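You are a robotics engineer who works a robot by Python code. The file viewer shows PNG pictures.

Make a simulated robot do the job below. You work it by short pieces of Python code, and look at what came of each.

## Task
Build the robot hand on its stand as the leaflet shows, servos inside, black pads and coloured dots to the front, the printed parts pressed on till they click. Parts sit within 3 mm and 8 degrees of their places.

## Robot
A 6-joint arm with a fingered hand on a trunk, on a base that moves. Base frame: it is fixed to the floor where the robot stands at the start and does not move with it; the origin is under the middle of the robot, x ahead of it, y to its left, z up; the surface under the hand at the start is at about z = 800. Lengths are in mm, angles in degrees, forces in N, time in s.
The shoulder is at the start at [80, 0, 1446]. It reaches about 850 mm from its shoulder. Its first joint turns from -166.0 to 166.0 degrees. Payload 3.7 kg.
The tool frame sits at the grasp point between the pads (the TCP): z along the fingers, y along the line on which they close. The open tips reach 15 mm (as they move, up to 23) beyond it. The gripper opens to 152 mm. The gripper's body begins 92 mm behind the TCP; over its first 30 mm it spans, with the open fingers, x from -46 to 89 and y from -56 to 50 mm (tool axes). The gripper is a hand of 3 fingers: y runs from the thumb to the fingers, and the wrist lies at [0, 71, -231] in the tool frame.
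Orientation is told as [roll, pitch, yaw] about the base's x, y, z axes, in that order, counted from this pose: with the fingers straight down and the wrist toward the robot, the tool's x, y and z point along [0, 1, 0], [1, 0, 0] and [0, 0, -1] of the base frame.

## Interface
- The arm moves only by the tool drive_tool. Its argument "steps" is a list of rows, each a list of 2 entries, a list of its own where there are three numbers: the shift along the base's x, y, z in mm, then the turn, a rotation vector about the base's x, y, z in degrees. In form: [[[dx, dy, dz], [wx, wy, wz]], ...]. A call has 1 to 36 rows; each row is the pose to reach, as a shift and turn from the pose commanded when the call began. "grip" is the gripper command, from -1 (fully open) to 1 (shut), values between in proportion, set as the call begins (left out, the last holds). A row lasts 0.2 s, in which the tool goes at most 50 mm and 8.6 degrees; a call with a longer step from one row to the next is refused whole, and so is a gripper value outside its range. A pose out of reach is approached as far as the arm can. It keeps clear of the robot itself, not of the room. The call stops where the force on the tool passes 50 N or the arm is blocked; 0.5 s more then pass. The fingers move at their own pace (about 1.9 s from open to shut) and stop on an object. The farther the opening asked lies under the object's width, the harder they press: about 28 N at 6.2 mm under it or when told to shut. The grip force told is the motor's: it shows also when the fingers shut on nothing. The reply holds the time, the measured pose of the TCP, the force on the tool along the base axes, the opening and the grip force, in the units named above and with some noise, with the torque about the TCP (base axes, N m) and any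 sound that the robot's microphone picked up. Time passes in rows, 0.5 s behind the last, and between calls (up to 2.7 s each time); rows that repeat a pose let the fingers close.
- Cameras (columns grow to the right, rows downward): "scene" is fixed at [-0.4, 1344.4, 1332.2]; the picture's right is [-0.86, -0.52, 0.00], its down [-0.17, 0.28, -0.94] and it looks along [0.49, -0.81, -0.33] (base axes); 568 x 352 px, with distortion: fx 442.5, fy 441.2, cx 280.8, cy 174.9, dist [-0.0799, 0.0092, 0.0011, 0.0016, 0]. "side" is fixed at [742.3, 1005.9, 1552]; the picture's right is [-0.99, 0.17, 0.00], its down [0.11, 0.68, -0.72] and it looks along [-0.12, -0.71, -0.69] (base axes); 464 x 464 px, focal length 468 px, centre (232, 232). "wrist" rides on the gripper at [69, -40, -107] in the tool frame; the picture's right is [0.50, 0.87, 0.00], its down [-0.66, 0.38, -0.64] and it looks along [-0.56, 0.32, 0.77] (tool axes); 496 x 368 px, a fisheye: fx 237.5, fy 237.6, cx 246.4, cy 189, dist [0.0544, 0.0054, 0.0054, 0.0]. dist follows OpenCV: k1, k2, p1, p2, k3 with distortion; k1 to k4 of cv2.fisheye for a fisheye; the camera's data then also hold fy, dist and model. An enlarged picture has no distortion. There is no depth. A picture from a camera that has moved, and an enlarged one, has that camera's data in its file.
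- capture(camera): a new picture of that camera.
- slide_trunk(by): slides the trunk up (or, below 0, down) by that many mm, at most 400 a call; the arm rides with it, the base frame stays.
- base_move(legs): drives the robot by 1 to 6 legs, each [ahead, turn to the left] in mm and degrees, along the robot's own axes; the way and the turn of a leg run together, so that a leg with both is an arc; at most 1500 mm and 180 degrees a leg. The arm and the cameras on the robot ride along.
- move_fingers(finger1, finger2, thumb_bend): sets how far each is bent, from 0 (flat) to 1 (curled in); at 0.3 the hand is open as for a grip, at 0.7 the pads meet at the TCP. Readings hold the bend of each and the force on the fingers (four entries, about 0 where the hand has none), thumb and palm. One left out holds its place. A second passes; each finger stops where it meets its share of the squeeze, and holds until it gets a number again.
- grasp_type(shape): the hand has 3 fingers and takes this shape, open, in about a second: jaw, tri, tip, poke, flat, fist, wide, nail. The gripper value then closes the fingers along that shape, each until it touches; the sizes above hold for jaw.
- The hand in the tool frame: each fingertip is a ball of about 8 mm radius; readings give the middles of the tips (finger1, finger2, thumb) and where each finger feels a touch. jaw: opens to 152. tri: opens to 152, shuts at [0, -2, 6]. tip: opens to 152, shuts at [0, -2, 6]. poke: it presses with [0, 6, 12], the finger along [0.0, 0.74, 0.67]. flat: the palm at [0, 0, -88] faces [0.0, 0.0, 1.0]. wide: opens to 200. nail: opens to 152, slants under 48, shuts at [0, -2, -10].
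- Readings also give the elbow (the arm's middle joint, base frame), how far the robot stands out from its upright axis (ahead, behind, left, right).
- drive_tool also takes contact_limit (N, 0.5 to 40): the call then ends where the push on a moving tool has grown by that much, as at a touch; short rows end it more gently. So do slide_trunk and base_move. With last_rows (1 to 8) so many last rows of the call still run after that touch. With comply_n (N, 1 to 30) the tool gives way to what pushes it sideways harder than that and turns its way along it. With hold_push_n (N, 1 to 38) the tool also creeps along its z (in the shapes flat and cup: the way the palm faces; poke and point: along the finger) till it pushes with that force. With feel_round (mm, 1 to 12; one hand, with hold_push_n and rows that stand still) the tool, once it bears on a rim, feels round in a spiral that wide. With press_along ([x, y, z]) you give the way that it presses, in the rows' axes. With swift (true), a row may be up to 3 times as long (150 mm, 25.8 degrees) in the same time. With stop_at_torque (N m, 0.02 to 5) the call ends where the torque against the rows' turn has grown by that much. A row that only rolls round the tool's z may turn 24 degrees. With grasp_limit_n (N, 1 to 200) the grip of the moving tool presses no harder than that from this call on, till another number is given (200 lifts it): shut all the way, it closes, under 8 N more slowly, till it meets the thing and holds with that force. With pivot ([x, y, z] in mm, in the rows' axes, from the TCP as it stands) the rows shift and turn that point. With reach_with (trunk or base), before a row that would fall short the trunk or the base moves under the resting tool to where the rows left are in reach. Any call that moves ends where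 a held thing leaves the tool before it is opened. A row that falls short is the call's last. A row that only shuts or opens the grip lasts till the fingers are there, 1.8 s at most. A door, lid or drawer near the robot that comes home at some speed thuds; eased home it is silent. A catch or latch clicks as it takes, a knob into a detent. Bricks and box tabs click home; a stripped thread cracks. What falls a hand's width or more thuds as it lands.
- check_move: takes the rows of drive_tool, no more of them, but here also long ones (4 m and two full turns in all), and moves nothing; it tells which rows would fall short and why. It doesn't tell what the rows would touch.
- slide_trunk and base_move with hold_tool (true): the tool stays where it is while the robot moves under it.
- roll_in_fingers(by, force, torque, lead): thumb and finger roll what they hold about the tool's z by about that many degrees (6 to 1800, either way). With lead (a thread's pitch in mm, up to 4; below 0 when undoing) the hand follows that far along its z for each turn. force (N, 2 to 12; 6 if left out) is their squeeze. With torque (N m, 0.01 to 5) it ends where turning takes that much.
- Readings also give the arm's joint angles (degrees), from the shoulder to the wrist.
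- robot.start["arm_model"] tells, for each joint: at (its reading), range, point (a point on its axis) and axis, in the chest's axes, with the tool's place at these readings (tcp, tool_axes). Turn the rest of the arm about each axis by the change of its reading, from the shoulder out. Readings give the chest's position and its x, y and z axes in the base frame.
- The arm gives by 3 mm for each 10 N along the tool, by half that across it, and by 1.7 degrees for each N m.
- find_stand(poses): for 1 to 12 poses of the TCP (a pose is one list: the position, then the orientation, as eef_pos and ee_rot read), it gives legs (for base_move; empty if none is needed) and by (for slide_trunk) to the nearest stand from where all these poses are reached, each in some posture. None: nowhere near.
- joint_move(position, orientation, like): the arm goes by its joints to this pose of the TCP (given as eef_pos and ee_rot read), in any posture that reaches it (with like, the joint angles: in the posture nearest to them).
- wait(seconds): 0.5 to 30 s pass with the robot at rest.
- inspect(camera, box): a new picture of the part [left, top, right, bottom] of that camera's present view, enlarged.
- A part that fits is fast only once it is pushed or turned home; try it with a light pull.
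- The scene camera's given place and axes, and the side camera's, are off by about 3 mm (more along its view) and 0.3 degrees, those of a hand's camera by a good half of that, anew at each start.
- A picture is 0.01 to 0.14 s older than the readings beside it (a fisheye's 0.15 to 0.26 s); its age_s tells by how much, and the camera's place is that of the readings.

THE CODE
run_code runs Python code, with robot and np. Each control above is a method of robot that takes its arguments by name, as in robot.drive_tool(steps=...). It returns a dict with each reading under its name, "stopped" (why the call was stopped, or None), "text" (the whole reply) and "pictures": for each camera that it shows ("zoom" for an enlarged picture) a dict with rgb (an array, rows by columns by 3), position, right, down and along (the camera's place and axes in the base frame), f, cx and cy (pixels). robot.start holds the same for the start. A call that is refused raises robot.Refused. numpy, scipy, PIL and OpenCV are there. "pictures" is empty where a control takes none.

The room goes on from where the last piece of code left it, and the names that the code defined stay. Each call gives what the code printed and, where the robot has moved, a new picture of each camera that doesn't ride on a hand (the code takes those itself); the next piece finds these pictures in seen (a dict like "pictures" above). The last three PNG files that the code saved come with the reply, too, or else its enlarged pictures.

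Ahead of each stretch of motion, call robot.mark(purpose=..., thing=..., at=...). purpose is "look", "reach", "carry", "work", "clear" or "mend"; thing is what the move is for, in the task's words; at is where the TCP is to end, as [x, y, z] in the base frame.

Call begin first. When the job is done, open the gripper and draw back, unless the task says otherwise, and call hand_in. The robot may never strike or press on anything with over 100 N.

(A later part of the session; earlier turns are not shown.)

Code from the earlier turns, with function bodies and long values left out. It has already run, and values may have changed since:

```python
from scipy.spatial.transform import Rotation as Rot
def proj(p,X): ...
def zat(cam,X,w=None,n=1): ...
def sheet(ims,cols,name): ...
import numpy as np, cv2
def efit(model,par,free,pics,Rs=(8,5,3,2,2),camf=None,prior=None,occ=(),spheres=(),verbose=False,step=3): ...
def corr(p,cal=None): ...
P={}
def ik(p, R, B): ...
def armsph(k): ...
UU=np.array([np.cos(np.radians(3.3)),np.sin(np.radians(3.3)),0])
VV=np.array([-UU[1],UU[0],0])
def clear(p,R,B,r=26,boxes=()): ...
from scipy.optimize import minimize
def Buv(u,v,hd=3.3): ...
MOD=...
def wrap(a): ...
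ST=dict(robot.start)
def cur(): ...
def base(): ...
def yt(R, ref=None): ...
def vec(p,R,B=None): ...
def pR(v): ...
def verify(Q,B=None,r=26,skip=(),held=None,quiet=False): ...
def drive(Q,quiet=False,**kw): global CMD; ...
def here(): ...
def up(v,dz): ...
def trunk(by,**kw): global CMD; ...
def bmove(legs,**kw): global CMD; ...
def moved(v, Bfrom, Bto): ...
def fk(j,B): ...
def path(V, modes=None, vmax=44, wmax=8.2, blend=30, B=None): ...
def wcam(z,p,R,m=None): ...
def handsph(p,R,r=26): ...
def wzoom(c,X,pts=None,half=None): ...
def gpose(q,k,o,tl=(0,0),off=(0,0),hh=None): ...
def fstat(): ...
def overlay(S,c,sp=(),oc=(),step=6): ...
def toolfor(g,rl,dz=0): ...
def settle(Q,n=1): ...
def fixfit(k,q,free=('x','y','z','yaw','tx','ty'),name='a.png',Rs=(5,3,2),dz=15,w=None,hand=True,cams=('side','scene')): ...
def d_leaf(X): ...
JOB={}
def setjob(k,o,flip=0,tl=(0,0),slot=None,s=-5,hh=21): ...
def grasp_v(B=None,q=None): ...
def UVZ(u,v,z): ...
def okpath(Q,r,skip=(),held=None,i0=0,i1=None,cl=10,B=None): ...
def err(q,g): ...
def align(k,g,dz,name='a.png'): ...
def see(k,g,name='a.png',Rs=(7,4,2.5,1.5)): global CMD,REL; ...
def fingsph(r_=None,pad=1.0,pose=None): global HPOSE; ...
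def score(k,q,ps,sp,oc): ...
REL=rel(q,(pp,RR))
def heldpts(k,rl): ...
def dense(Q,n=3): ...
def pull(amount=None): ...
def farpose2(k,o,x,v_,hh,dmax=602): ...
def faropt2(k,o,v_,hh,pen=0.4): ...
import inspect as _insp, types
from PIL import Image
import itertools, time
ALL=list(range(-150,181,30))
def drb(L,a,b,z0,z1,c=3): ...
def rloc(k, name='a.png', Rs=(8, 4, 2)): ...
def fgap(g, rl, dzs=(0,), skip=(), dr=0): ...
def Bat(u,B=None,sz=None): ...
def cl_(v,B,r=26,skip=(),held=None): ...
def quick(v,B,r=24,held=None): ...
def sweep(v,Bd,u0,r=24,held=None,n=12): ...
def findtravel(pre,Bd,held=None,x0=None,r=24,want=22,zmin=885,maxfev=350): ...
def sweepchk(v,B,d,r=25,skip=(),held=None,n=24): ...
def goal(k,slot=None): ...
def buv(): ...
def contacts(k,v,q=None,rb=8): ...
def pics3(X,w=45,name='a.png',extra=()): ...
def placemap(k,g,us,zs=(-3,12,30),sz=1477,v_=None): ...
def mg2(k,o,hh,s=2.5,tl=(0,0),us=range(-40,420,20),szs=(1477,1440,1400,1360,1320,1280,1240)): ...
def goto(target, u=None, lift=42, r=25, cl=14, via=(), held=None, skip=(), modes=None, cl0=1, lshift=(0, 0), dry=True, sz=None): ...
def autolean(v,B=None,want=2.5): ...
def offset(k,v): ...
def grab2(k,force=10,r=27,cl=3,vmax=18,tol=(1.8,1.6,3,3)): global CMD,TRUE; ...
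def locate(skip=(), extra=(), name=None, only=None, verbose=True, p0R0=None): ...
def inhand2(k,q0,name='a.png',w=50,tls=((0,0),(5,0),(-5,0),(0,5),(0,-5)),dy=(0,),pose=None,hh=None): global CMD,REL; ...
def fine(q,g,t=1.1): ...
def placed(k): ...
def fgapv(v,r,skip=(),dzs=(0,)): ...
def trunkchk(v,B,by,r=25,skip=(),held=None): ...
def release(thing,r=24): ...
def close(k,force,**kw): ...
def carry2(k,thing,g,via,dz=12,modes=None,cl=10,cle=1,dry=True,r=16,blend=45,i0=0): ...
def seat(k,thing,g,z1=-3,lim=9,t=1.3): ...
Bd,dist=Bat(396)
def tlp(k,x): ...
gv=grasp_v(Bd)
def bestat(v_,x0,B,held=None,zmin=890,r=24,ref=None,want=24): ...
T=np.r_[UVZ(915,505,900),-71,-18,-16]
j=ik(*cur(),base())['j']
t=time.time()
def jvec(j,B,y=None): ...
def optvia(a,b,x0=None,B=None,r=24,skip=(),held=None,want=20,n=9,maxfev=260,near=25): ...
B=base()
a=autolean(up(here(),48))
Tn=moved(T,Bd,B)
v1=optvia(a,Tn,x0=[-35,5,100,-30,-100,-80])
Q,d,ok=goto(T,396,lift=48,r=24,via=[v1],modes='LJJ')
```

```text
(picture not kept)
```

```python
def exitchk(Q,r,n=3,skip=()):
    W={}
    for v in dense(np.vstack([here(),Q[:n]]),5):
        for a,b in fgapv(v,r,skip).items(): W[a]=min(W.get(a,99),b)
    print('exit gaps',W); return min(W.values(),default=99)
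if exitchk(Q,24)>-0.5 and release('blue base link'):
    robot.mark(purpose='reach',thing='red base link',at=gv[:3].round().tolist())
    r=drive(Q)
    if not r['stopped']:
        d=Bat(396)[1]
        if sweepchk(here(),base(),d+5,24)>20: r=bmove([[round(d),0]]); print(buv()); pp,RR,L=locate()
    q=fixfit('b1',P['b1'],name='a.png',w=60,dz=22); print(err(q,goal('b1')))
```

```text
exit gaps {'g1': 5.2, 'b1': 5.0, 'bar': 21.7, 'y1': 20.1}
tips [[20.9, 12.0, 5.9], [-20.8, 12.1, 6.1], [0.3, -24.2, 5.8]] r [24.1 24.1 24.2] ff [0.0, 0.1, 0.1, 0.0, 0.0, 0.0] bend [0.62, 0.62, 0.62] {}
t=229.1 pos=[758.4, 551.9, 899.9] rot=[9.6, -22.3, -72.6] F=[0.0, 1.5, -0.1] T=[-0.02, -0.04, -0.02] w=32.2 gf=0.1 stop=None {"joints allow a turn about the tool's z of": [50.0, -10.0]}
sweep {'wall': 28, 'b2': 48, 'b3': 53}
t=231.0 pos=[887.2, 559.5, 899.1] rot=[9.6, -22.3, -72.5] F=[0.2, 0.4, 0.3] T=[0.03, -0.02, -0.02] w=32.2 gf=0.0 stop=None {}
base [ 384.2  266.5    3.3 1478.7] uv [399. 244.]
u 398.9 v 243.9 hd 3.3 sz 1478.7
locate d [ 1.92  0.67 -1.88 -0.12  0.15 -0.07] true [889.1 560.2 897.2] b3:0.10 r3:0.06
err x=-0.2 y=-0.5 dz=0.2 yaw=-0.6 tilt=-0.4,-0.0 q=[  0.22   0.89 196.  ]
at 231 s; pictures: scene, side, a.png
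```

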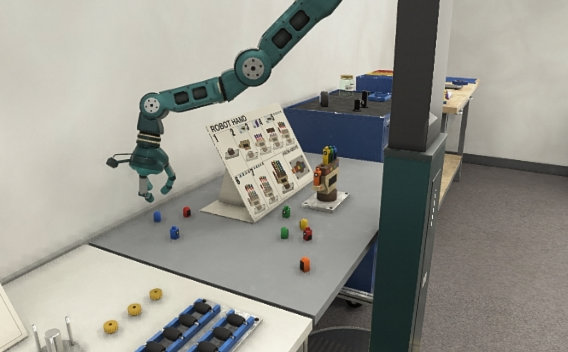

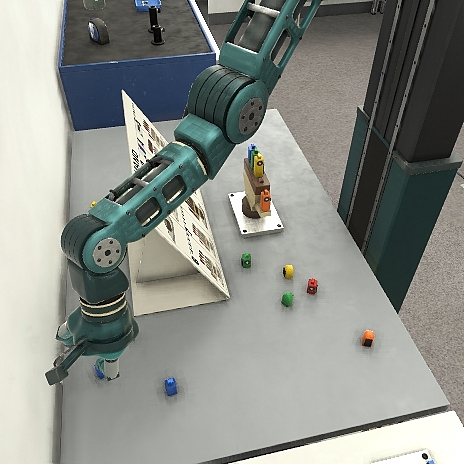

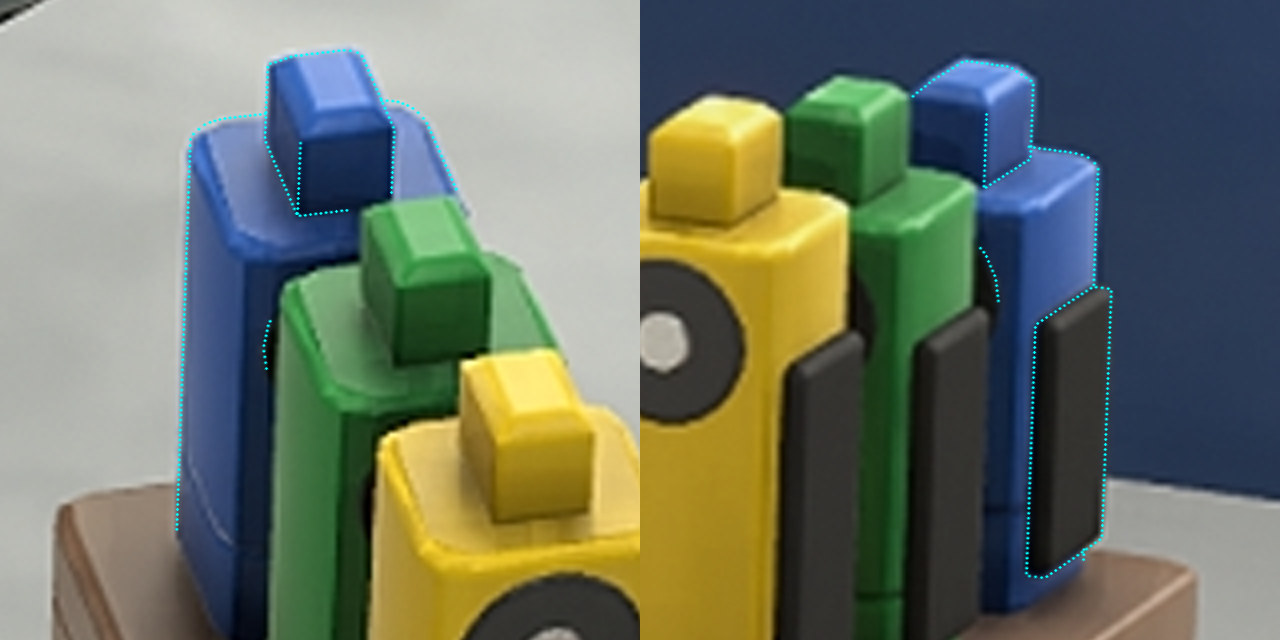

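```python
B=base()
for x in [(-20,-6),(-19,-7),(-19,-8),(-19,-9),(-18,-9),(-19,-10),(-18,-11)]:
    setjob('r1',-150,0,tlp('r1',x),None,s=2.5,hh=29); gv=grasp_v()
    print(x,[(dz,)+(lambda m,c:(round(m),round(c['leaf']),round(c['wall'])))(*quick(up(gv,dz),B,26)) for dz in (-2,0,15,45,60)],[c[0] for c in contacts('r1',gv)],[c[1][2] for c in contacts('r1',gv)])
Image.new('RGB',(8,8)).save('a.png')
```

```text
(-20, -6) [(-2, -2, 29, 13), (0, 0, 29, 13), (15, 9, 29, 13), (45, 26, 40, 13), (60, 22, 43, 13)] [np.float64(14.7), np.float64(20.3), np.float64(21.0)] [31.5, 32.8, 21.5]
(-19, -7) [(-2, 1, 25, 14), (0, 2, 24, 14), (15, 12, 25, 14), (45, 26, 38, 14), (60, 22, 42, 14)] [np.float64(14.7), np.float64(20.2), np.float64(20.9)] [31.7, 32.3, 21.8]
(-19, -8) [(-2, 4, 18, 15), (0, 5, 18, 15), (15, 15, 21, 15), (45, 26, 36, 15), (60, 22, 41, 15)] [np.float64(14.7), np.float64(20.1), np.float64(20.9)] [31.9, 32.1, 21.7]
(-19, -9) [(-2, 7, 13, 16), (0, 8, 13, 16), (15, 18, 18, 16), (45, 26, 34, 16), (60, 22, 40, 16)] [np.float64(14.8), np.float64(20.1), np.float64(20.9)] [32.2, 31.9, 21.6]
(-18, -9) [(-2, 7, 13, 16), (0, 8, 14, 16), (15, 18, 18, 16), (45, 26, 34, 16), (60, 22, 40, 16)] [np.float64(14.8), np.float64(20.0), np.float64(20.7)] [32.1, 31.6, 21.9]
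(-19, -10) [(-2, 10, 9, 17), (0, 11, 9, 17), (15, 21, 15, 17), (45, 26, 32, 17), (60, 22, 39, 17)] [np.float64(14.9), np.float64(20.0), np.float64(20.9)] [32.4, 31.6, 21.4]
(-18, -11) [(-2, 12, 5, 18), (0, 14, 6, 18), (15, 24, 13, 18), (45, 26, 31, 18), (60, 22, 38, 18)] [np.float64(14.9), np.float64(19.9), np.float64(20.7)] [32.6, 31.1, 21.7]
at 231 s; pictures: a.png
```

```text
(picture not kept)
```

```python
setjob('r1',-150,0,tlp('r1',(-19,-8)),None,s=2.5,hh=30); gv=grasp_v(); CMD=(pp,RR)
V=[here(),np.r_[UVZ(922,400,897),-71,-19,-13],np.r_[UVZ(924,200,896),-71,-19,-11],up(gv,56),up(gv,44)]
Q=settle(path(V,blend=25,vmax=36),2); m,w=verify(dense(np.vstack([here(),Q])),None,25)
if okpath(Q,25,cl=13):
    r=drive(Q); pp,RR,L=locate(name='a.png'); print(offset('r1',vec(pp,RR)))
```

```text
46 rows; joint margin (12.2, 0, [-35.0, 39.0, 37.0, 16.0, -63.0, 100.0]) max dj 3 near: {'r1': (13, 45), 'wall': (15, 36)}
15 rows; joint margin (19.0, 0, [-33.0, 36.0, 43.0, 16.0, -67.0, 99.0]) max dj 8 near: {'r1': (13, 14), 'wall': (15, 11)}
t=234.0 pos=[914.7, 190.3, 879.7] rot=[1.6, -20.6, -71.3] F=[-0.5, -0.2, -0.8] T=[-0.03, 0.02, 0.0] w=32.2 gf=0.1 stop=None {'mean force': [-0.05, 0.42, 0.05], "joints allow a turn about the tool's z of": [100.0, -50.0]}
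locate d [-0.04 -0.05 -0.08 -0.02 -0.    0.04] true [914.7 190.2 879.6] r1:0.08
[-0.97 -1.42 43.89  0.23]
at 234 s; pictures: scene, side, a.png
```

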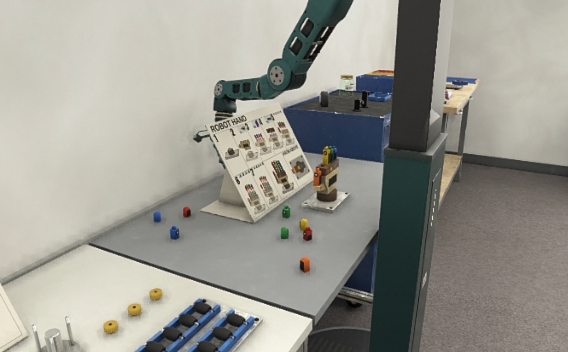

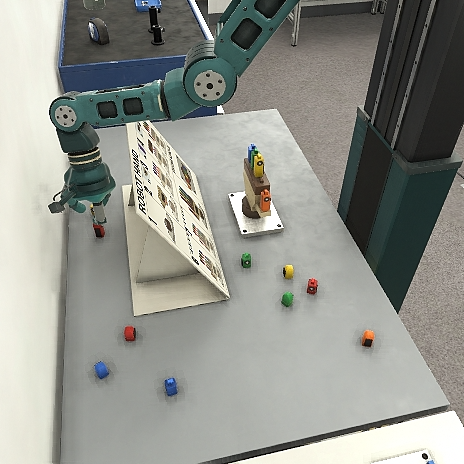

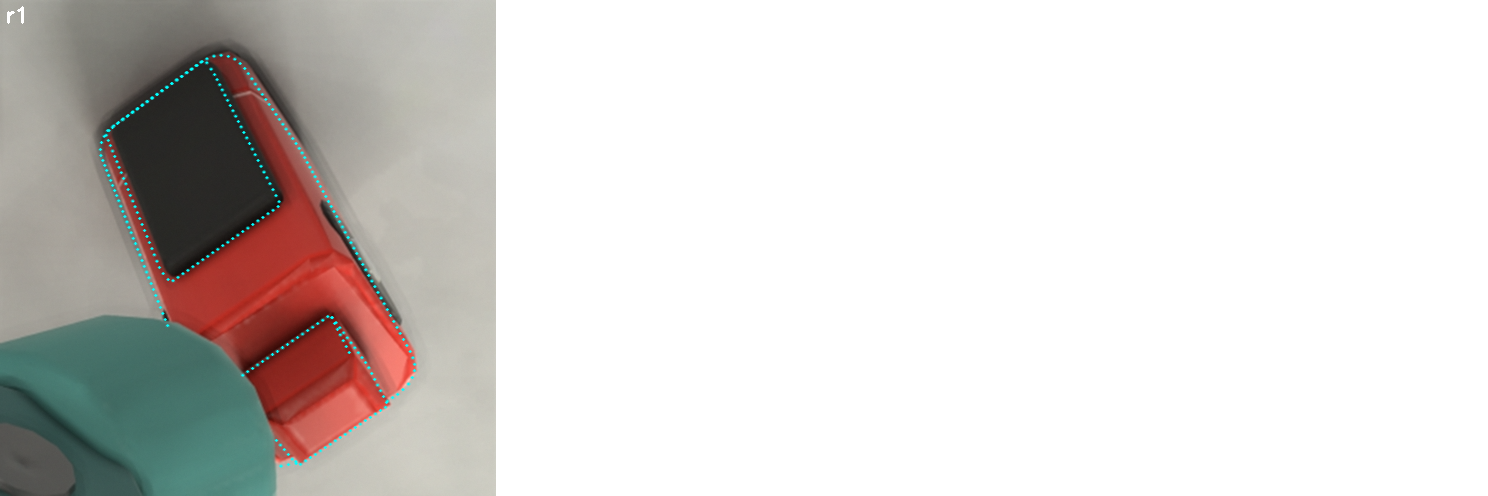

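```python
def refine(k,name='a.png',cams=('side',)):
    pp,RR=cur(); W=robot.capture(camera='wrist')['pictures']['wrist']; sp=fingsph(ST,1.5,(pp,RR)); q0=dict(P[k],tx=0,ty=0)
    zw=wcam(wzoom(wcam(W,pp,RR),None,MOD[k](q0)),pp,RR); zw['rs']=max(1,zw['f']/520); C=[]
    for a in (-6,0,6):
        q=efit(MOD[k],dict(q0,yaw=q0['yaw']+a),['x','y','z','yaw'],[zw],Rs=(6,4,2,1.5),spheres=sp); C.append((score(k,q,[zw],sp,()),q)); print(round(C[-1][0]),err(q,q0))
    q=max(C,key=lambda t:t[0])[1]; sheet([overlay(MOD[k](q),zw,sp,())],1,name); return q
q=refine('r1')
```

```text
47 err x=0.5 y=0.3 dz=0.5 yaw=-1.3 tilt=0.0,0.0 q=[  0.21   0.93 595.  ]
47 err x=0.5 y=0.3 dz=0.5 yaw=-1.3 tilt=0.0,0.0 q=[  0.22   0.93 595.  ]
47 err x=0.5 y=0.3 dz=0.5 yaw=-1.3 tilt=0.0,0.0 q=[  0.21   0.93 595.  ]
at 234 s; pictures: a.png
```

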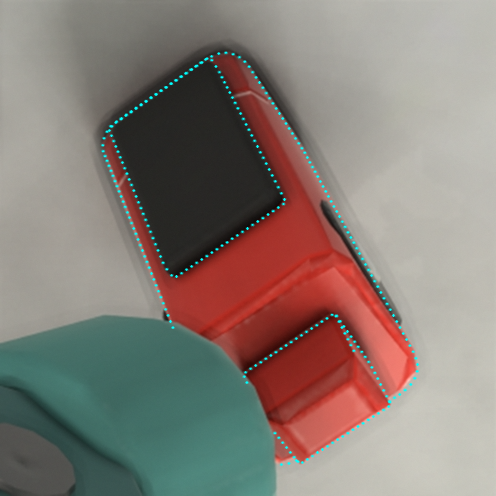

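```python
P['r1']['yaw']+=-1.3; JOB['tl']=tlp('r1',(-19,-8))
q=grab2('r1',7,r=27,cl=10,vmax=15)
```

```text
locate d [-0.35 -0.25 -0.41  0.02  0.07 -0.06] true [914.3 190.1 879.3] r1:0.06
7 rows; joint margin (7.1, 6, [12.0, 34.0, 31.0, 19.0, -74.0, 56.0]) max dj 6 near: {'wall': (15, 1), 'leaf': (16, 4)}
locate d [ 0.78 -0.12 -0.29 -0.15  0.06  0.06] true [916.2 191.8 837. ] r1:0.07 y2:0.06
off (along single, across, z, yaw) [ 0.2  0.4  1.3 -0. ]
tips [[11.0, 5.7, 5.5], [-17.5, 10.1, 6.2], [-0.1, -20.1, 5.5]] r [12.4 20.2 20.1] ff [2.6, 3.1, 0.0, 0.0, 2.2, 0.1] bend [0.68, 0.64, 0.63] {'touch': [[5.8, 4.2, 4.2], [-11.6, 5.4, 5.0], [-3.0, -13.8, 7.5]]}
in hand: err x=0.1 y=-2.2 dz=0.2 yaw=3.7 tilt=-1.9,-1.2 q=[  0.16   0.97 504.  ] scores [71. 71. 71. 71. 71.]
rel [-4.1 -9.8 35.4]
at 237 s; pictures: scene, side, a.png
```

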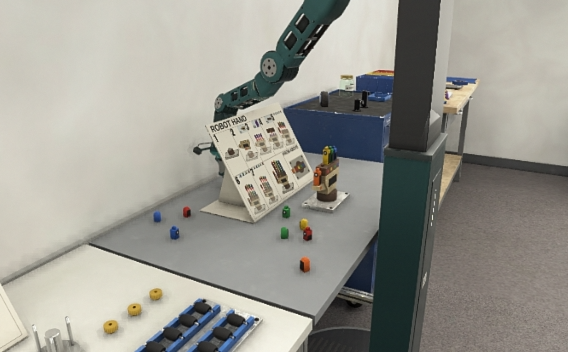

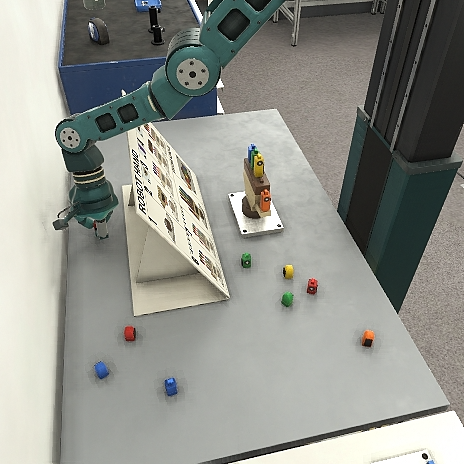

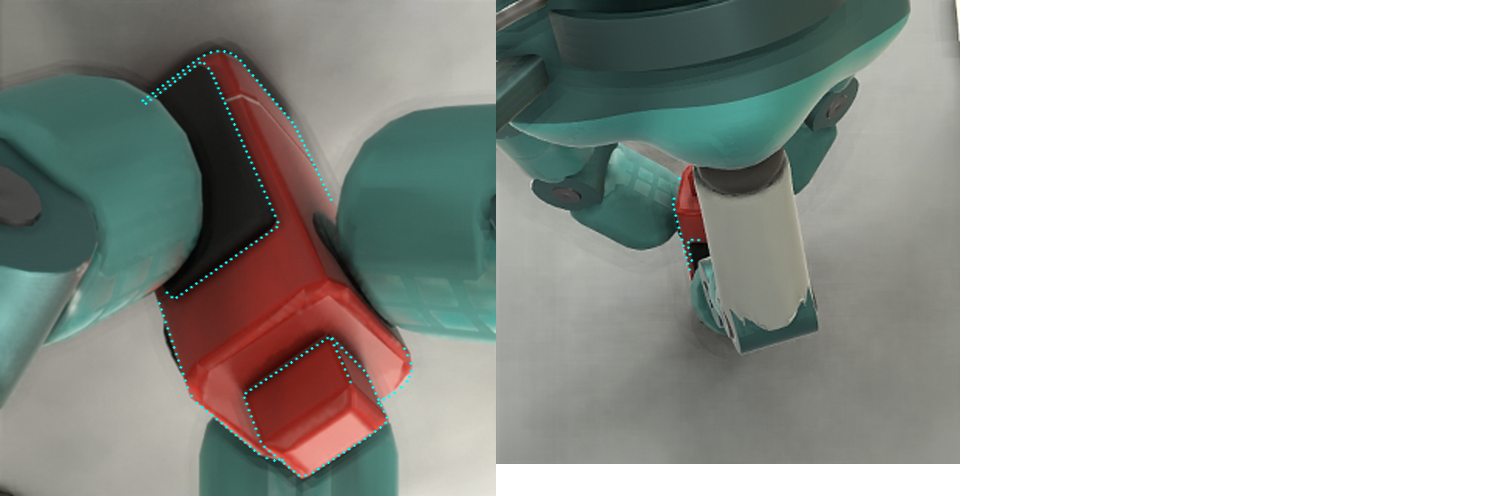

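```python
g=goal('r1'); H=heldpts('r1',REL); h0=here(); TRUE=None
V=[h0,up(h0,55),np.r_[UVZ(924,200,902),-71,-19,-11],np.r_[UVZ(922,400,905),-68,-18,-13],np.r_[UVZ(895,500,915),-55,-14,-16]]
Q=settle(path(V,blend=25,vmax=38),1); m,w=verify(dense(np.vstack([here(),Q])),None,20,('r1',),H)
s_=sweepchk(V[-1],base(),-470,20,('r1',),H)
if okpath(Q,20,('r1',),H,cl=13) and s_>20:
    robot.mark(purpose='carry',thing='red base link',at=toolfor(g,REL)[0].round().tolist())
    r=drive(Q); fstat(); q=see('r1',g,Rs=(14,8,4,2,1.5))
```

```text
43 rows; joint margin (7.9, 0, [12.0, 34.0, 32.0, 19.0, -74.0, 57.0]) max dj 6 near: {'wall': (16, 0), 'leaf': (17, 0)}
sweep {'leaf': 56, 'wall': 52, 'h_o3': 52, 'h_b3': 52}
14 rows; joint margin (21.4, 0, [12.0, 30.0, 44.0, 18.0, -82.0, 59.0]) max dj 15 near: {'wall': (16, 0), 'leaf': (24, 0)}
t=240.6 pos=[863.4, 550.8, 916.0] rot=[5.4, -20.3, -56.3] F=[0.7, 0.4, -0.1] T=[0.01, 0.03, -0.01] w=20.5 gf=4.8 stop=None {'touch': [[4.8, 4.2, 4.9], [-11.6, 5.1, 4.2], [-2.9, -12.6, 6.8]], "joints allow a turn about the tool's z of": [70.0, -40.0]}
tips [[11.0, 5.7, 5.5], [-15.8, 9.1, 5.4], [0.7, -18.2, 6.3]] r [12.4 18.2 18.2] ff [2.9, 4.6, 0.1, 0.0, 3.8, 0.1] bend [0.68, 0.65, 0.64] {'touch': [[4.8, 4.2, 4.9], [-11.6, 5.1, 4.2], [-2.9, -12.6, 6.8]]}
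locate d [ 1.42  1.73 -0.01 -0.14 -0.01  0.06] true [864.8 552.5 916. ] b2:0.14 b3:0.13
err x=322.3 y=332.1 dz=-48.2 yaw=-84.0 tilt=-2.6,-6.5 q=[  0.2    0.93 698.  ] | slip [ 0.5  1.7 -0.5] | arm off [0.1 1.8 1. ]
at 241 s; pictures: scene, side, a.png
```

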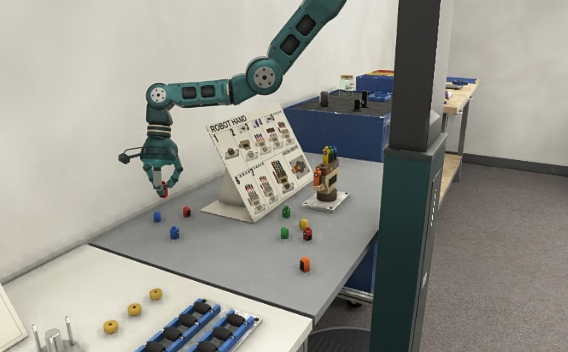

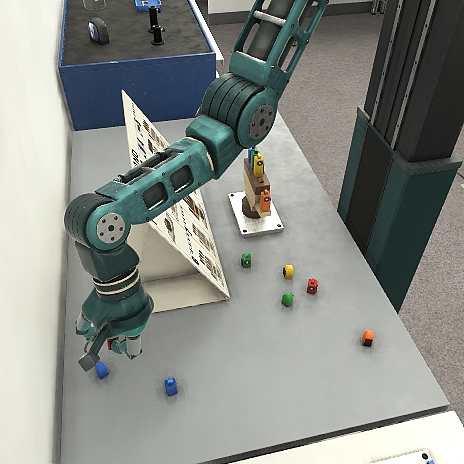

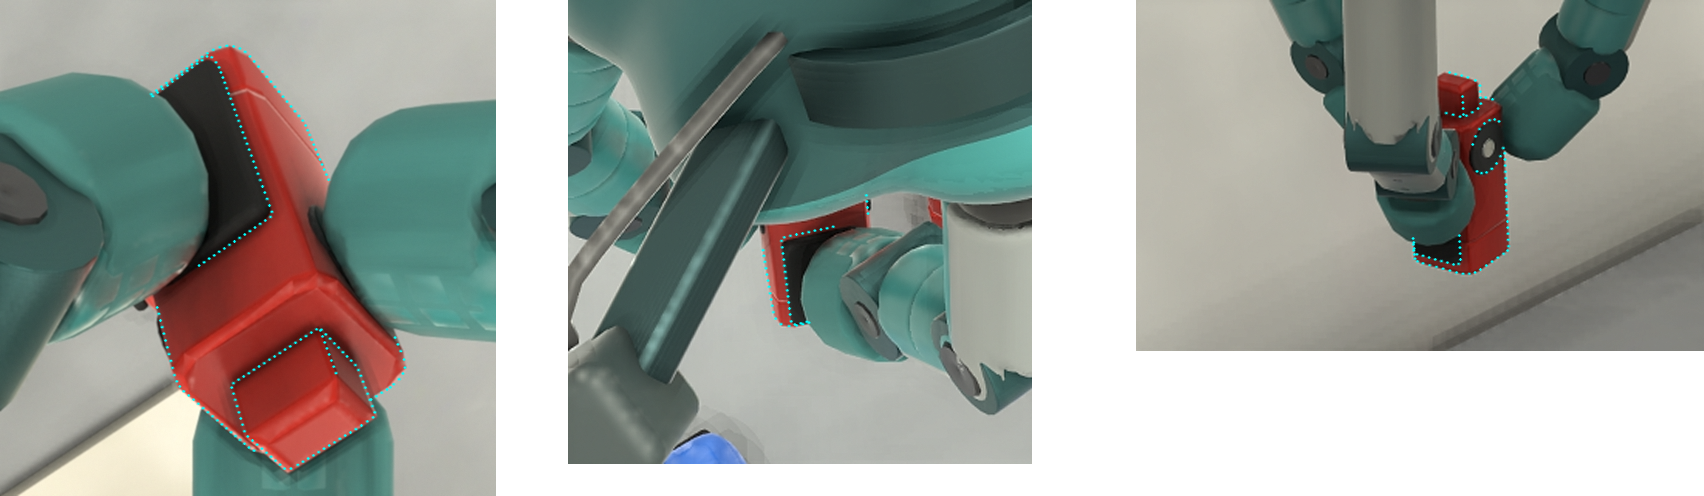

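```python
print(vec(*toolfor(g,REL,0))); placemap('r1',g,range(-90,30,10),zs=(-3,10,25,40),sz=1478)
print(fgap(g,REL,(0,5,11,20,30)),fgap(g,REL,(0,5,11,20,30),dr=8))
for dz in (0,11,25): print(dz,fgap(g,REL,(dz,)))
Image.new('RGB',(8,8)).save('a.png')
```

```text
[542.62 218.32 964.34  29.15   8.19 -12.14]
u     -90  -80  -70  -60  -50  -40  -30  -20  -10    0   10   20
  -3  -33  -24  -16   -7    1   10    6    3    1    0   -2   -3
  10  -28  -19  -10   -1    7    6    3    0   -1   -3   -5   -6
  25  -22  -13   -4    4    5    2    0   -2   -4   -6   -8   -9
  40  -16   -7    1    5    1   -1   -3   -5   -7   -9  -11  -12
{'bar': 14.4, 'o1': 22.3, 'g1': 20.3, 'y1': 2.4} {'bar': 16.4, 'o1': 21.5, 'g1': 21.2, 'y1': 5.2}
0 {'bar': 14.4, 'o1': 22.3, 'g1': 20.3, 'y1': 2.4}
11 {'bar': 23.5, 'g1': 24.5, 'y1': 2.4}
25 {'y1': 8.2}
at 241 s; pictures: a.png
```

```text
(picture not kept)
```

```python
d=Bat(-44)[1]
if sweepchk(here(),base(),d*1.03,20,('r1',),H)>25:
    r=bmove([[round(d),0]]); print(buv()); fstat()
    tv=vec(*toolfor(g,REL,12)); print([round(ik(*pR(up(tv,z-12)),base())['mg']) for z in (-3,0,12,25,40)])
    a=tv+[0,30,14,0,0,0]; a=autolean(a,want=4); print(a)
    carry2('r1','red base link',g,[a],modes='JL',cl=10)
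Image.new('RGB',(8,8)).save('a.png')
```

```text
sweep {'leaf': 58, 'wall': 52, 'h_o3': 52, 'h_b3': 53}
t=243.9 pos=[422.7, 527.7, 916.4] rot=[5.5, -20.3, -56.3] F=[0.4, -0.6, 0.2] T=[0.01, 0.0, 0.0] w=20.5 gf=4.8 stop=None {'touch': [[4.9, 3.5, 5.2], [-11.9, 5.0, 4.6], [-2.6, -13.5, 6.7]]}
base [ -57.1  241.4    3.2 1479.6] uv [-43. 244.]
u -43.1 v 244.2 hd 3.2 sz 1479.6
tips [[11.0, 5.7, 5.5], [-15.8, 9.1, 5.4], [0.7, -18.2, 6.3]] r [12.4 18.2 18.2] ff [3.3, 4.5, 0.1, 0.0, 3.8, 0.1] bend [0.68, 0.65, 0.64] {'touch': [[4.9, 3.5, 5.2], [-11.9, 5.0, 4.6], [-2.6, -13.5, 6.7]]}
[7, 8, 8, 4, 0]
[551.03 248.36 990.09  29.29   8.23 -14.12]
bump 0 rows 14 margin 5 clear (16, 'h_o1') max lean 31
16 rows; joint margin (5.4, 11, [3.0, 46.0, 43.0, -12.0, -110.0, -31.0]) max dj 11 near: {'y1': (2, 15), 'h_bar': (4, 15), 'h_y1': (9, 15), 'h_o1': (16, 10), 'bar': (22, 13), 'g1': (22, 15)}
ok True not driven
[[439. 516. 920. -52. -14. -18.]
 [494. 474. 935. -37. -12. -26.]
 [536. 429. 949. -21.  -9. -30.]
 [562. 381. 961.  -5.  -4. -30.]
 [571. 329. 972.  10.   1. -26.]
 [561. 274. 984.  24.   6. -19.]
 [545. 226. 980.  29.   8. -13.]
 [543. 218. 976.  29.   8. -12.]]
at 244 s; pictures: scene, side, a.png
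```

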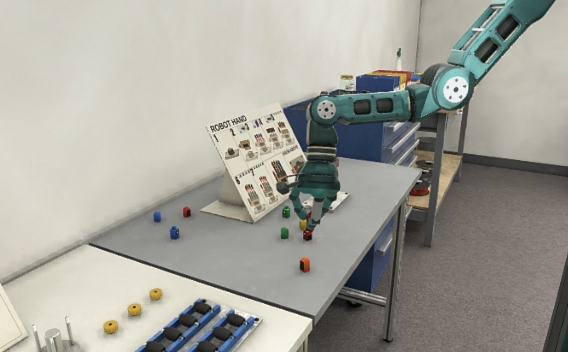

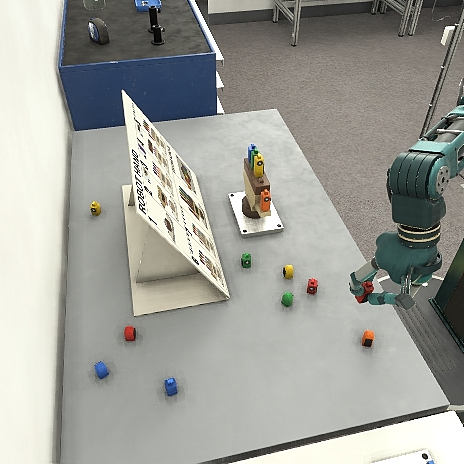

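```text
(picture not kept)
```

```python
q=carry2('r1','red base link',dict(g,y=g['y']+4),[a],modes='JL',cl=10,dry=False,dz=13); print(err(q,g)); print(vec(*toolfor(g,REL,0)),fgap(g,REL,(0,5,11)))
tv=vec(*toolfor(g,REL,0)); print([round(ik(*pR(up(tv,z)),base())['mg']) for z in (-3,0,12,25,40)])
```

```text
bump 0 rows 14 margin 5 clear (16, 'h_o1') max lean 31
16 rows; joint margin (5.3, 11, [3.0, 46.0, 43.0, -11.0, -110.0, -30.0]) max dj 11 near: {'y1': (5, 15), 'h_bar': (5, 15), 'h_y1': (13, 15), 'h_o1': (15, 12), 'bar': (23, 13), 'g1': (25, 13)}
t=247.6 pos=[543.3, 222.2, 977.0] rot=[1.1, -14.9, 29.1] F=[-0.5, -0.3, -0.3] T=[0.01, 0.01, -0.01] w=20.6 gf=4.9 stop=None {'mean force': [-0.14, 0.13, -0.33], 'touch': [[5.2, 4.4, 4.9], [-11.8, 5.8, 4.7], [-3.3, -13.5, 7.2]], "joints allow a turn about the tool's z of": [210.0, -140.0]}
tips [[11.4, 5.5, 5.3], [-15.8, 9.1, 5.4], [0.7, -18.2, 6.3]] r [12.6 18.2 18.2] ff [3.0, 4.6, 0.0, 0.0, 3.4, 0.0] bend [0.68, 0.65, 0.64] {'touch': [[5.2, 4.4, 4.9], [-11.8, 5.8, 4.7], [-3.3, -13.5, 7.2]]}
locate d [-0.16 -0.16 -0.75 -0.07  0.02  0.1 ] true [543.1 222.  976.2] y1:0.08 g1:0.08 bar:0.08 b1:0.09 o1:0.11 palm:0.10
err x=0.8 y=-0.4 dz=12.6 yaw=0.7 tilt=-0.4,-1.7 q=[  0.22   0.96 732.  ] | slip [-0.1  0.1 -0.7] | arm off [ 0.5 -0.3 -1.1]
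err x=0.8 y=3.6 dz=12.6 yaw=0.7 tilt=-0.4,-1.7 q=[  0.22   0.96 732.  ]
[543.41 218.22 963.74  28.51   8.47 -10.9 ] {'bar': 13.8, 'o1': 22.0, 'g1': 20.1, 'y1': 2.6}
[1, 2, 8, 5, 1]
at 248 s; pictures: scene, side, a.png
```

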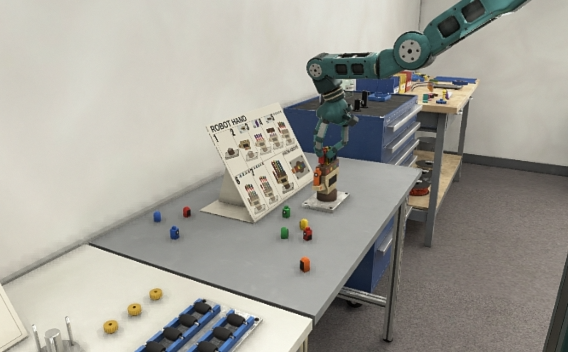

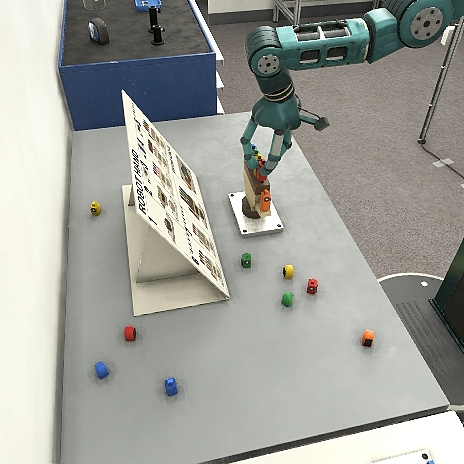

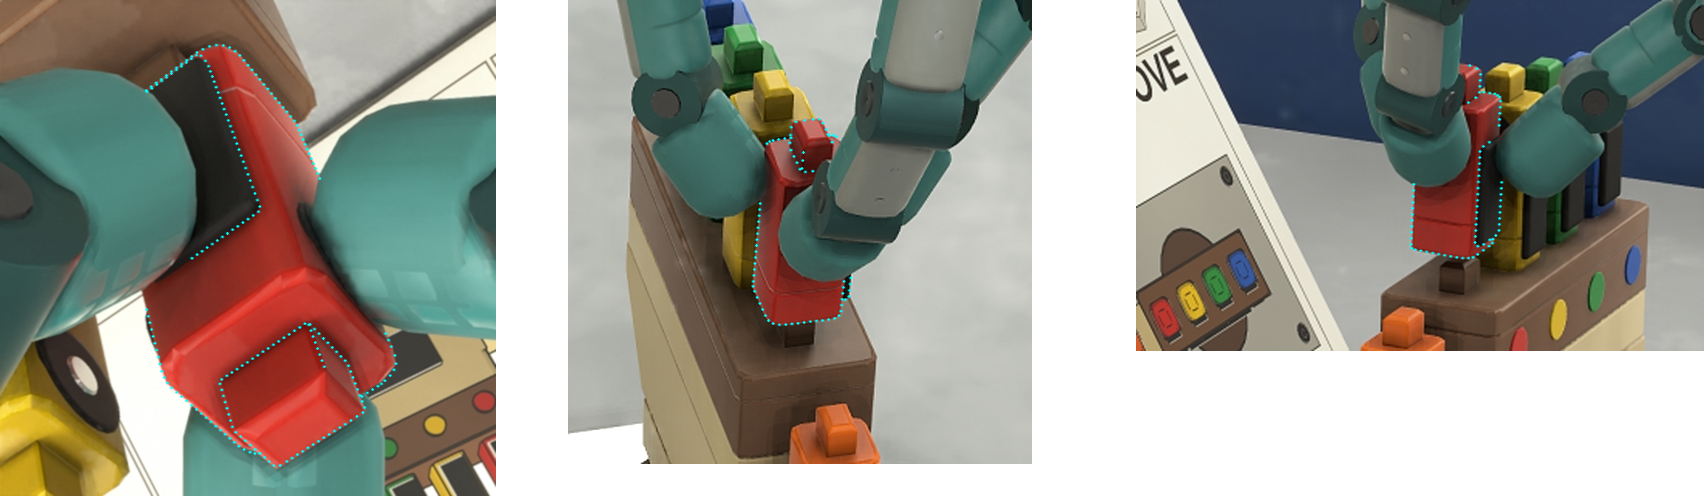

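```python
q=align('r1',g,10.5)
if q and fine(q,g,1.1):
    robot.mark(purpose='work',thing='red base link',at=toolfor(g,REL)[0].round().tolist())
    r=trunk(-round(q['z']-g['z']+3,1),contact_limit=8); print(r.get('heard'),r['stopped']); fstat()
    q=see('r1',g); print(buv())
    if r.get('heard'): pull(4.5)
```

```text
locate d [-1.09 -0.35 -0.43  0.03 -0.21 -0.  ] true [542.6 217.8 974.1] y1:0.05 g1:0.09 bar:0.08 b1:0.11 o1:0.09 palm:0.04
err x=-0.7 y=-0.4 dz=10.3 yaw=-0.2 tilt=-0.0,-0.1 q=[  0.23   0.95 736.  ] | slip [-0.1 -0.   0.1] | arm off [-0.8 -0.4 -0.2]
t=250.5 pos=[544.4, 218.1, 962.9] rot=[2.4, -13.6, 28.0] F=[-0.8, 0.2, 3.9] T=[-0.02, 0.03, -0.01] w=21.5 gf=6.9 stop=None {'touch': [[4.8, 3.9, 3.9], [-12.5, 5.1, 4.6], [-2.6, -12.9, 6.3]], 'heard': 'snap'}
snap None
tips [[9.7, 6.1, 5.1], [-16.3, 8.7, 5.3], [0.6, -17.7, 5.1]] r [11.5 18.5 17.7] ff [4.5, 6.7, 0.0, 0.1, 6.9, 0.0] bend [0.69, 0.65, 0.64] {'touch': [[4.8, 3.9, 3.9], [-12.5, 5.1, 4.6], [-2.6, -12.9, 6.3]]}
locate d [-0.7   0.11  0.25  0.01 -0.29  0.04] true [543.7 218.2 963.1] y1:0.07 g1:0.08 bar:0.12 b1:0.12 o1:0.11 palm:0.06
err x=0.1 y=0.2 dz=0.3 yaw=-0.2 tilt=0.1,0.0 q=[  0.22   0.96 592.  ] | slip [ 0.4 -0.  -1. ] | arm off 
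u -43.5 v 243.9 hd 3.2 sz 1466.0
pull: cmd +4.5 moved 2.0 F [1.8, 1.7, -3.0] mean [1.51, 2.52, -2.25] heard None
at 252 s; pictures: scene, side, a.png
```

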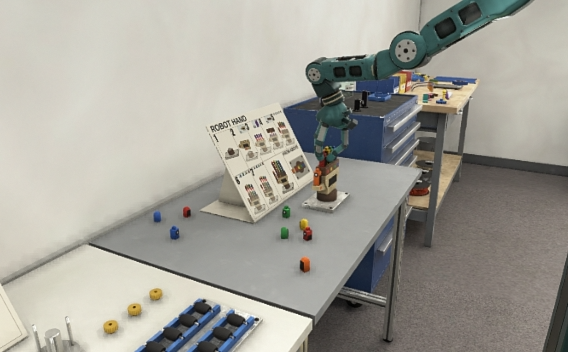

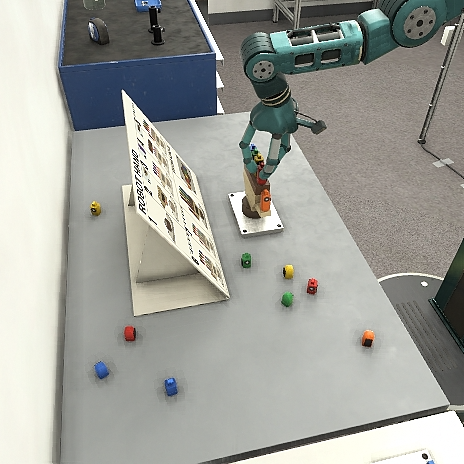

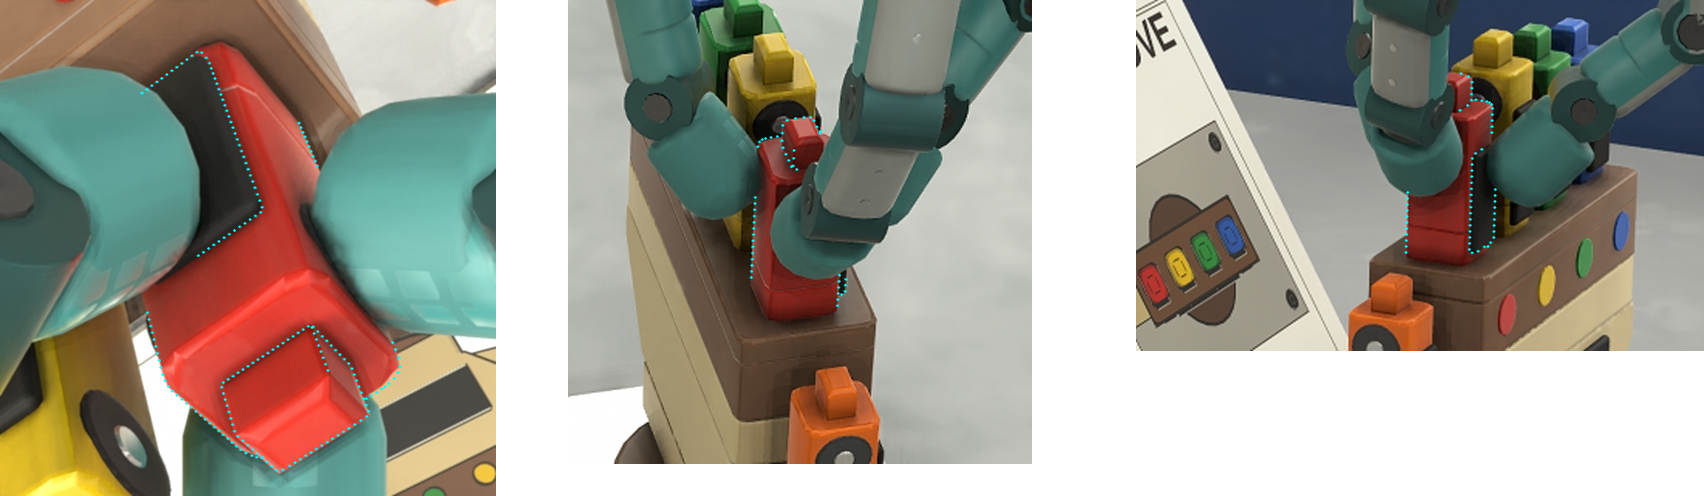

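```python
placed('r1')
def placebest2(k,o,tl,hh,v_,hd=3.3):
    p,R=gpose(goal(k),k,o,tl,(0,0),hh); best=(-99,)
    for u_ in range(-160,300,10):
        Bi=(*Buv(u_,v_,hd),1478); m=min(ik(p+[0,0,z],R,Bi)['mg'] for z in (5,22))
        if m>best[0] and clear(p,R,Bi,20)[1]['col']>20: best=(round(m),u_)
    return best
for o in ALL:
    x,l,w_,sz,u=faropt2('y2',o,244,19.5); th=np.array(tlp('y2',x))
    print(o,'pick',round(wrap(P['y2']['yaw']+o)),x.round(),'leaf',round(l),'wall',round(w_),round(sz),round(u),'| place',round(wrap(183+o)),[placebest2('y2',o,th*.7,19.5,v_) for v_ in (244,100)])
Image.new('RGB',(8,8)).save('a.png')
```

```text
-150 pick -173 [-2.  6.] leaf -6 wall -6 1466 398 | place 33 [(0, -30), (-2, -30)]
-120 pick -143 [-3. -0.] leaf -15 wall -15 1461 398 | place 63 [(7, -30), (-1, -20)]
-90 pick -113 [-6. -5.] leaf -13 wall -13 1449 398 | place 93 [(18, -30), (11, -30)]
-60 pick -83 [-11.  -7.] leaf 2 wall 2 1428 398 | place 123 [(32, -50), (26, -50)]
-30 pick -53 [-15. -10.] leaf 9 wall 11 1420 398 | place 153 [(15, -70), (30, -60)]
0 pick -23 [ -8. -11.] leaf 8 wall 22 1395 398 | place -177 [(11, 260), (6, 270)]
30 pick 7 [-1. -8.] leaf 4 wall 4 1369 398 | place -147 [(35, -60), (20, -90)]
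60 pick 37 [ 1. -5.] leaf 2 wall 2 1377 398 | place -117 [(26, -50), (33, -60)]
90 pick 67 [ 0. -1.] leaf 3 wall 3 1399 398 | place -87 [(13, -40), (19, -50)]
120 pick 97 [7. 2.] leaf 8 wall 11 1430 398 | place -57 [(4, -40), (9, -50)]
150 pick 127 [5. 9.] leaf 8 wall 8 1432 398 | place -27 [(-1, -40), (2, -50)]
180 pick 157 [0. 7.] leaf 0 wall 0 1465 398 | place 3 [(-7, -30), (-4, -30)]
at 252 s; pictures: a.png
```

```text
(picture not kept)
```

```python
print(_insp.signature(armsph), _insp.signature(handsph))
for o,x in ((-30,(-15,-10)),(0,(-8,-11)),(120,(7,2))):
    p,R,B_,u=farpose2('y2',o,np.array(x,float),244,19.5); kk=ik(p,R,B_); A=armsph(kk); Hs=handsph(p,R,24)
    for nm,S in (('arm',A),('hand',Hs)):
        d=d_leaf(S[:,:3])-S[:,3]; i=d.argmin(); print(o,nm,i,len(S),'uvz',np.round([S[i,:3]@UU,S[i,:3]@VV,S[i,2],S[i,3]]),round(d[i],1),'from wrist',round(np.linalg.norm(S[i,:3]-kk['W'])))
kk=ik(*cur(),base()); A=armsph(kk); print(np.c_[np.linalg.norm(A[:,:3]-kk['W'],axis=1),A[:,3]].round().T)
ims=[]
for cam in ('scene','side'):
    c=corr(zat(cam,kk['W']-kk['f']*110,w=170,n=2)); im=np.ascontiguousarray(c['rgb']).copy()
    for s in A:
        uv=proj(c,s[:3][None])[0]; d=(s[:3]-c['position'])@c['along']; cv2.circle(im,(int(uv[0]),int(uv[1])),int(s[3]*c['f']/d),(0,255,255),1)
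    ims.append(np.array(Image.fromarray(im).resize((im.shape[1]*2,im.shape[0]*2),Image.LANCZOS)))
sheet(ims,2,'a.png')
```

```text
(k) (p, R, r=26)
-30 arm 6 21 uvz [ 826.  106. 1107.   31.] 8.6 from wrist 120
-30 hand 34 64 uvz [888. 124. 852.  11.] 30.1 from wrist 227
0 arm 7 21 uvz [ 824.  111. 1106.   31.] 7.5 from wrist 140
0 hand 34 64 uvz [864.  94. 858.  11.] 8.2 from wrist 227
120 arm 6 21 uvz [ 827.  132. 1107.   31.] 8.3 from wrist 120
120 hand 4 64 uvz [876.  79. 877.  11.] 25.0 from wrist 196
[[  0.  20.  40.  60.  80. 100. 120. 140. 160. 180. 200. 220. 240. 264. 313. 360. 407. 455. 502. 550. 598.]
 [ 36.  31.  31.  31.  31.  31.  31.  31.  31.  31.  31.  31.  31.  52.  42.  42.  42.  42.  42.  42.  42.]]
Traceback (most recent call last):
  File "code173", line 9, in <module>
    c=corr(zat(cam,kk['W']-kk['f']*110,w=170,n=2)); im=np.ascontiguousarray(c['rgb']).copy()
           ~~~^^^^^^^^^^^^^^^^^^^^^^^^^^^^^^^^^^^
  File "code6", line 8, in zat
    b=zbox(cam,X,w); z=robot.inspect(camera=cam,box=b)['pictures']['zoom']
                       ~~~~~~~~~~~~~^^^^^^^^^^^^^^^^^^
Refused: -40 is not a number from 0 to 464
at 252 s; pictures: 1218_zoom.png, 1219_zoom.png
```

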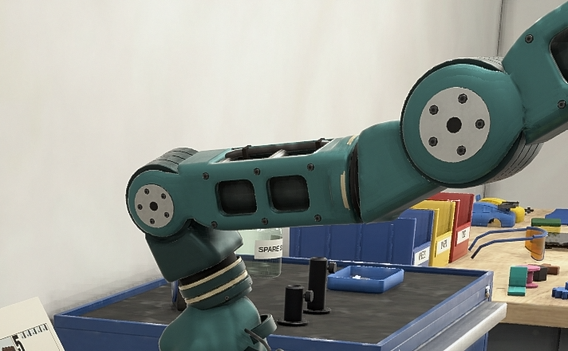

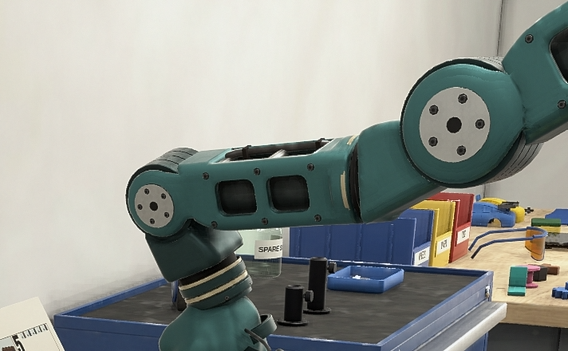

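```python
c=corr(zat('scene',kk['W']-kk['f']*110,w=150,n=3)); im=np.array(Image.fromarray(np.ascontiguousarray(c['rgb']).astype(np.uint8)).resize((568*3,351*3),Image.LANCZOS))
for s in A:
    uv=proj(c,s[:3][None])[0]*3+1; d=(s[:3]-c['position'])@c['along']; cv2.circle(im,(int(uv[0]),int(uv[1])),int(3*s[3]*c['f']/d),(0,255,255),1)
Image.fromarray(im).save('a.png'); print(kk['j'],ST['joint angles'])
```

```text
[   6.44   49.77   33.1   -12.12 -106.39  -33.41] [6.4, 49.5, 0.0, 33.7, -12.2, -106.7, -33.6]
at 252 s; pictures: a.png
```

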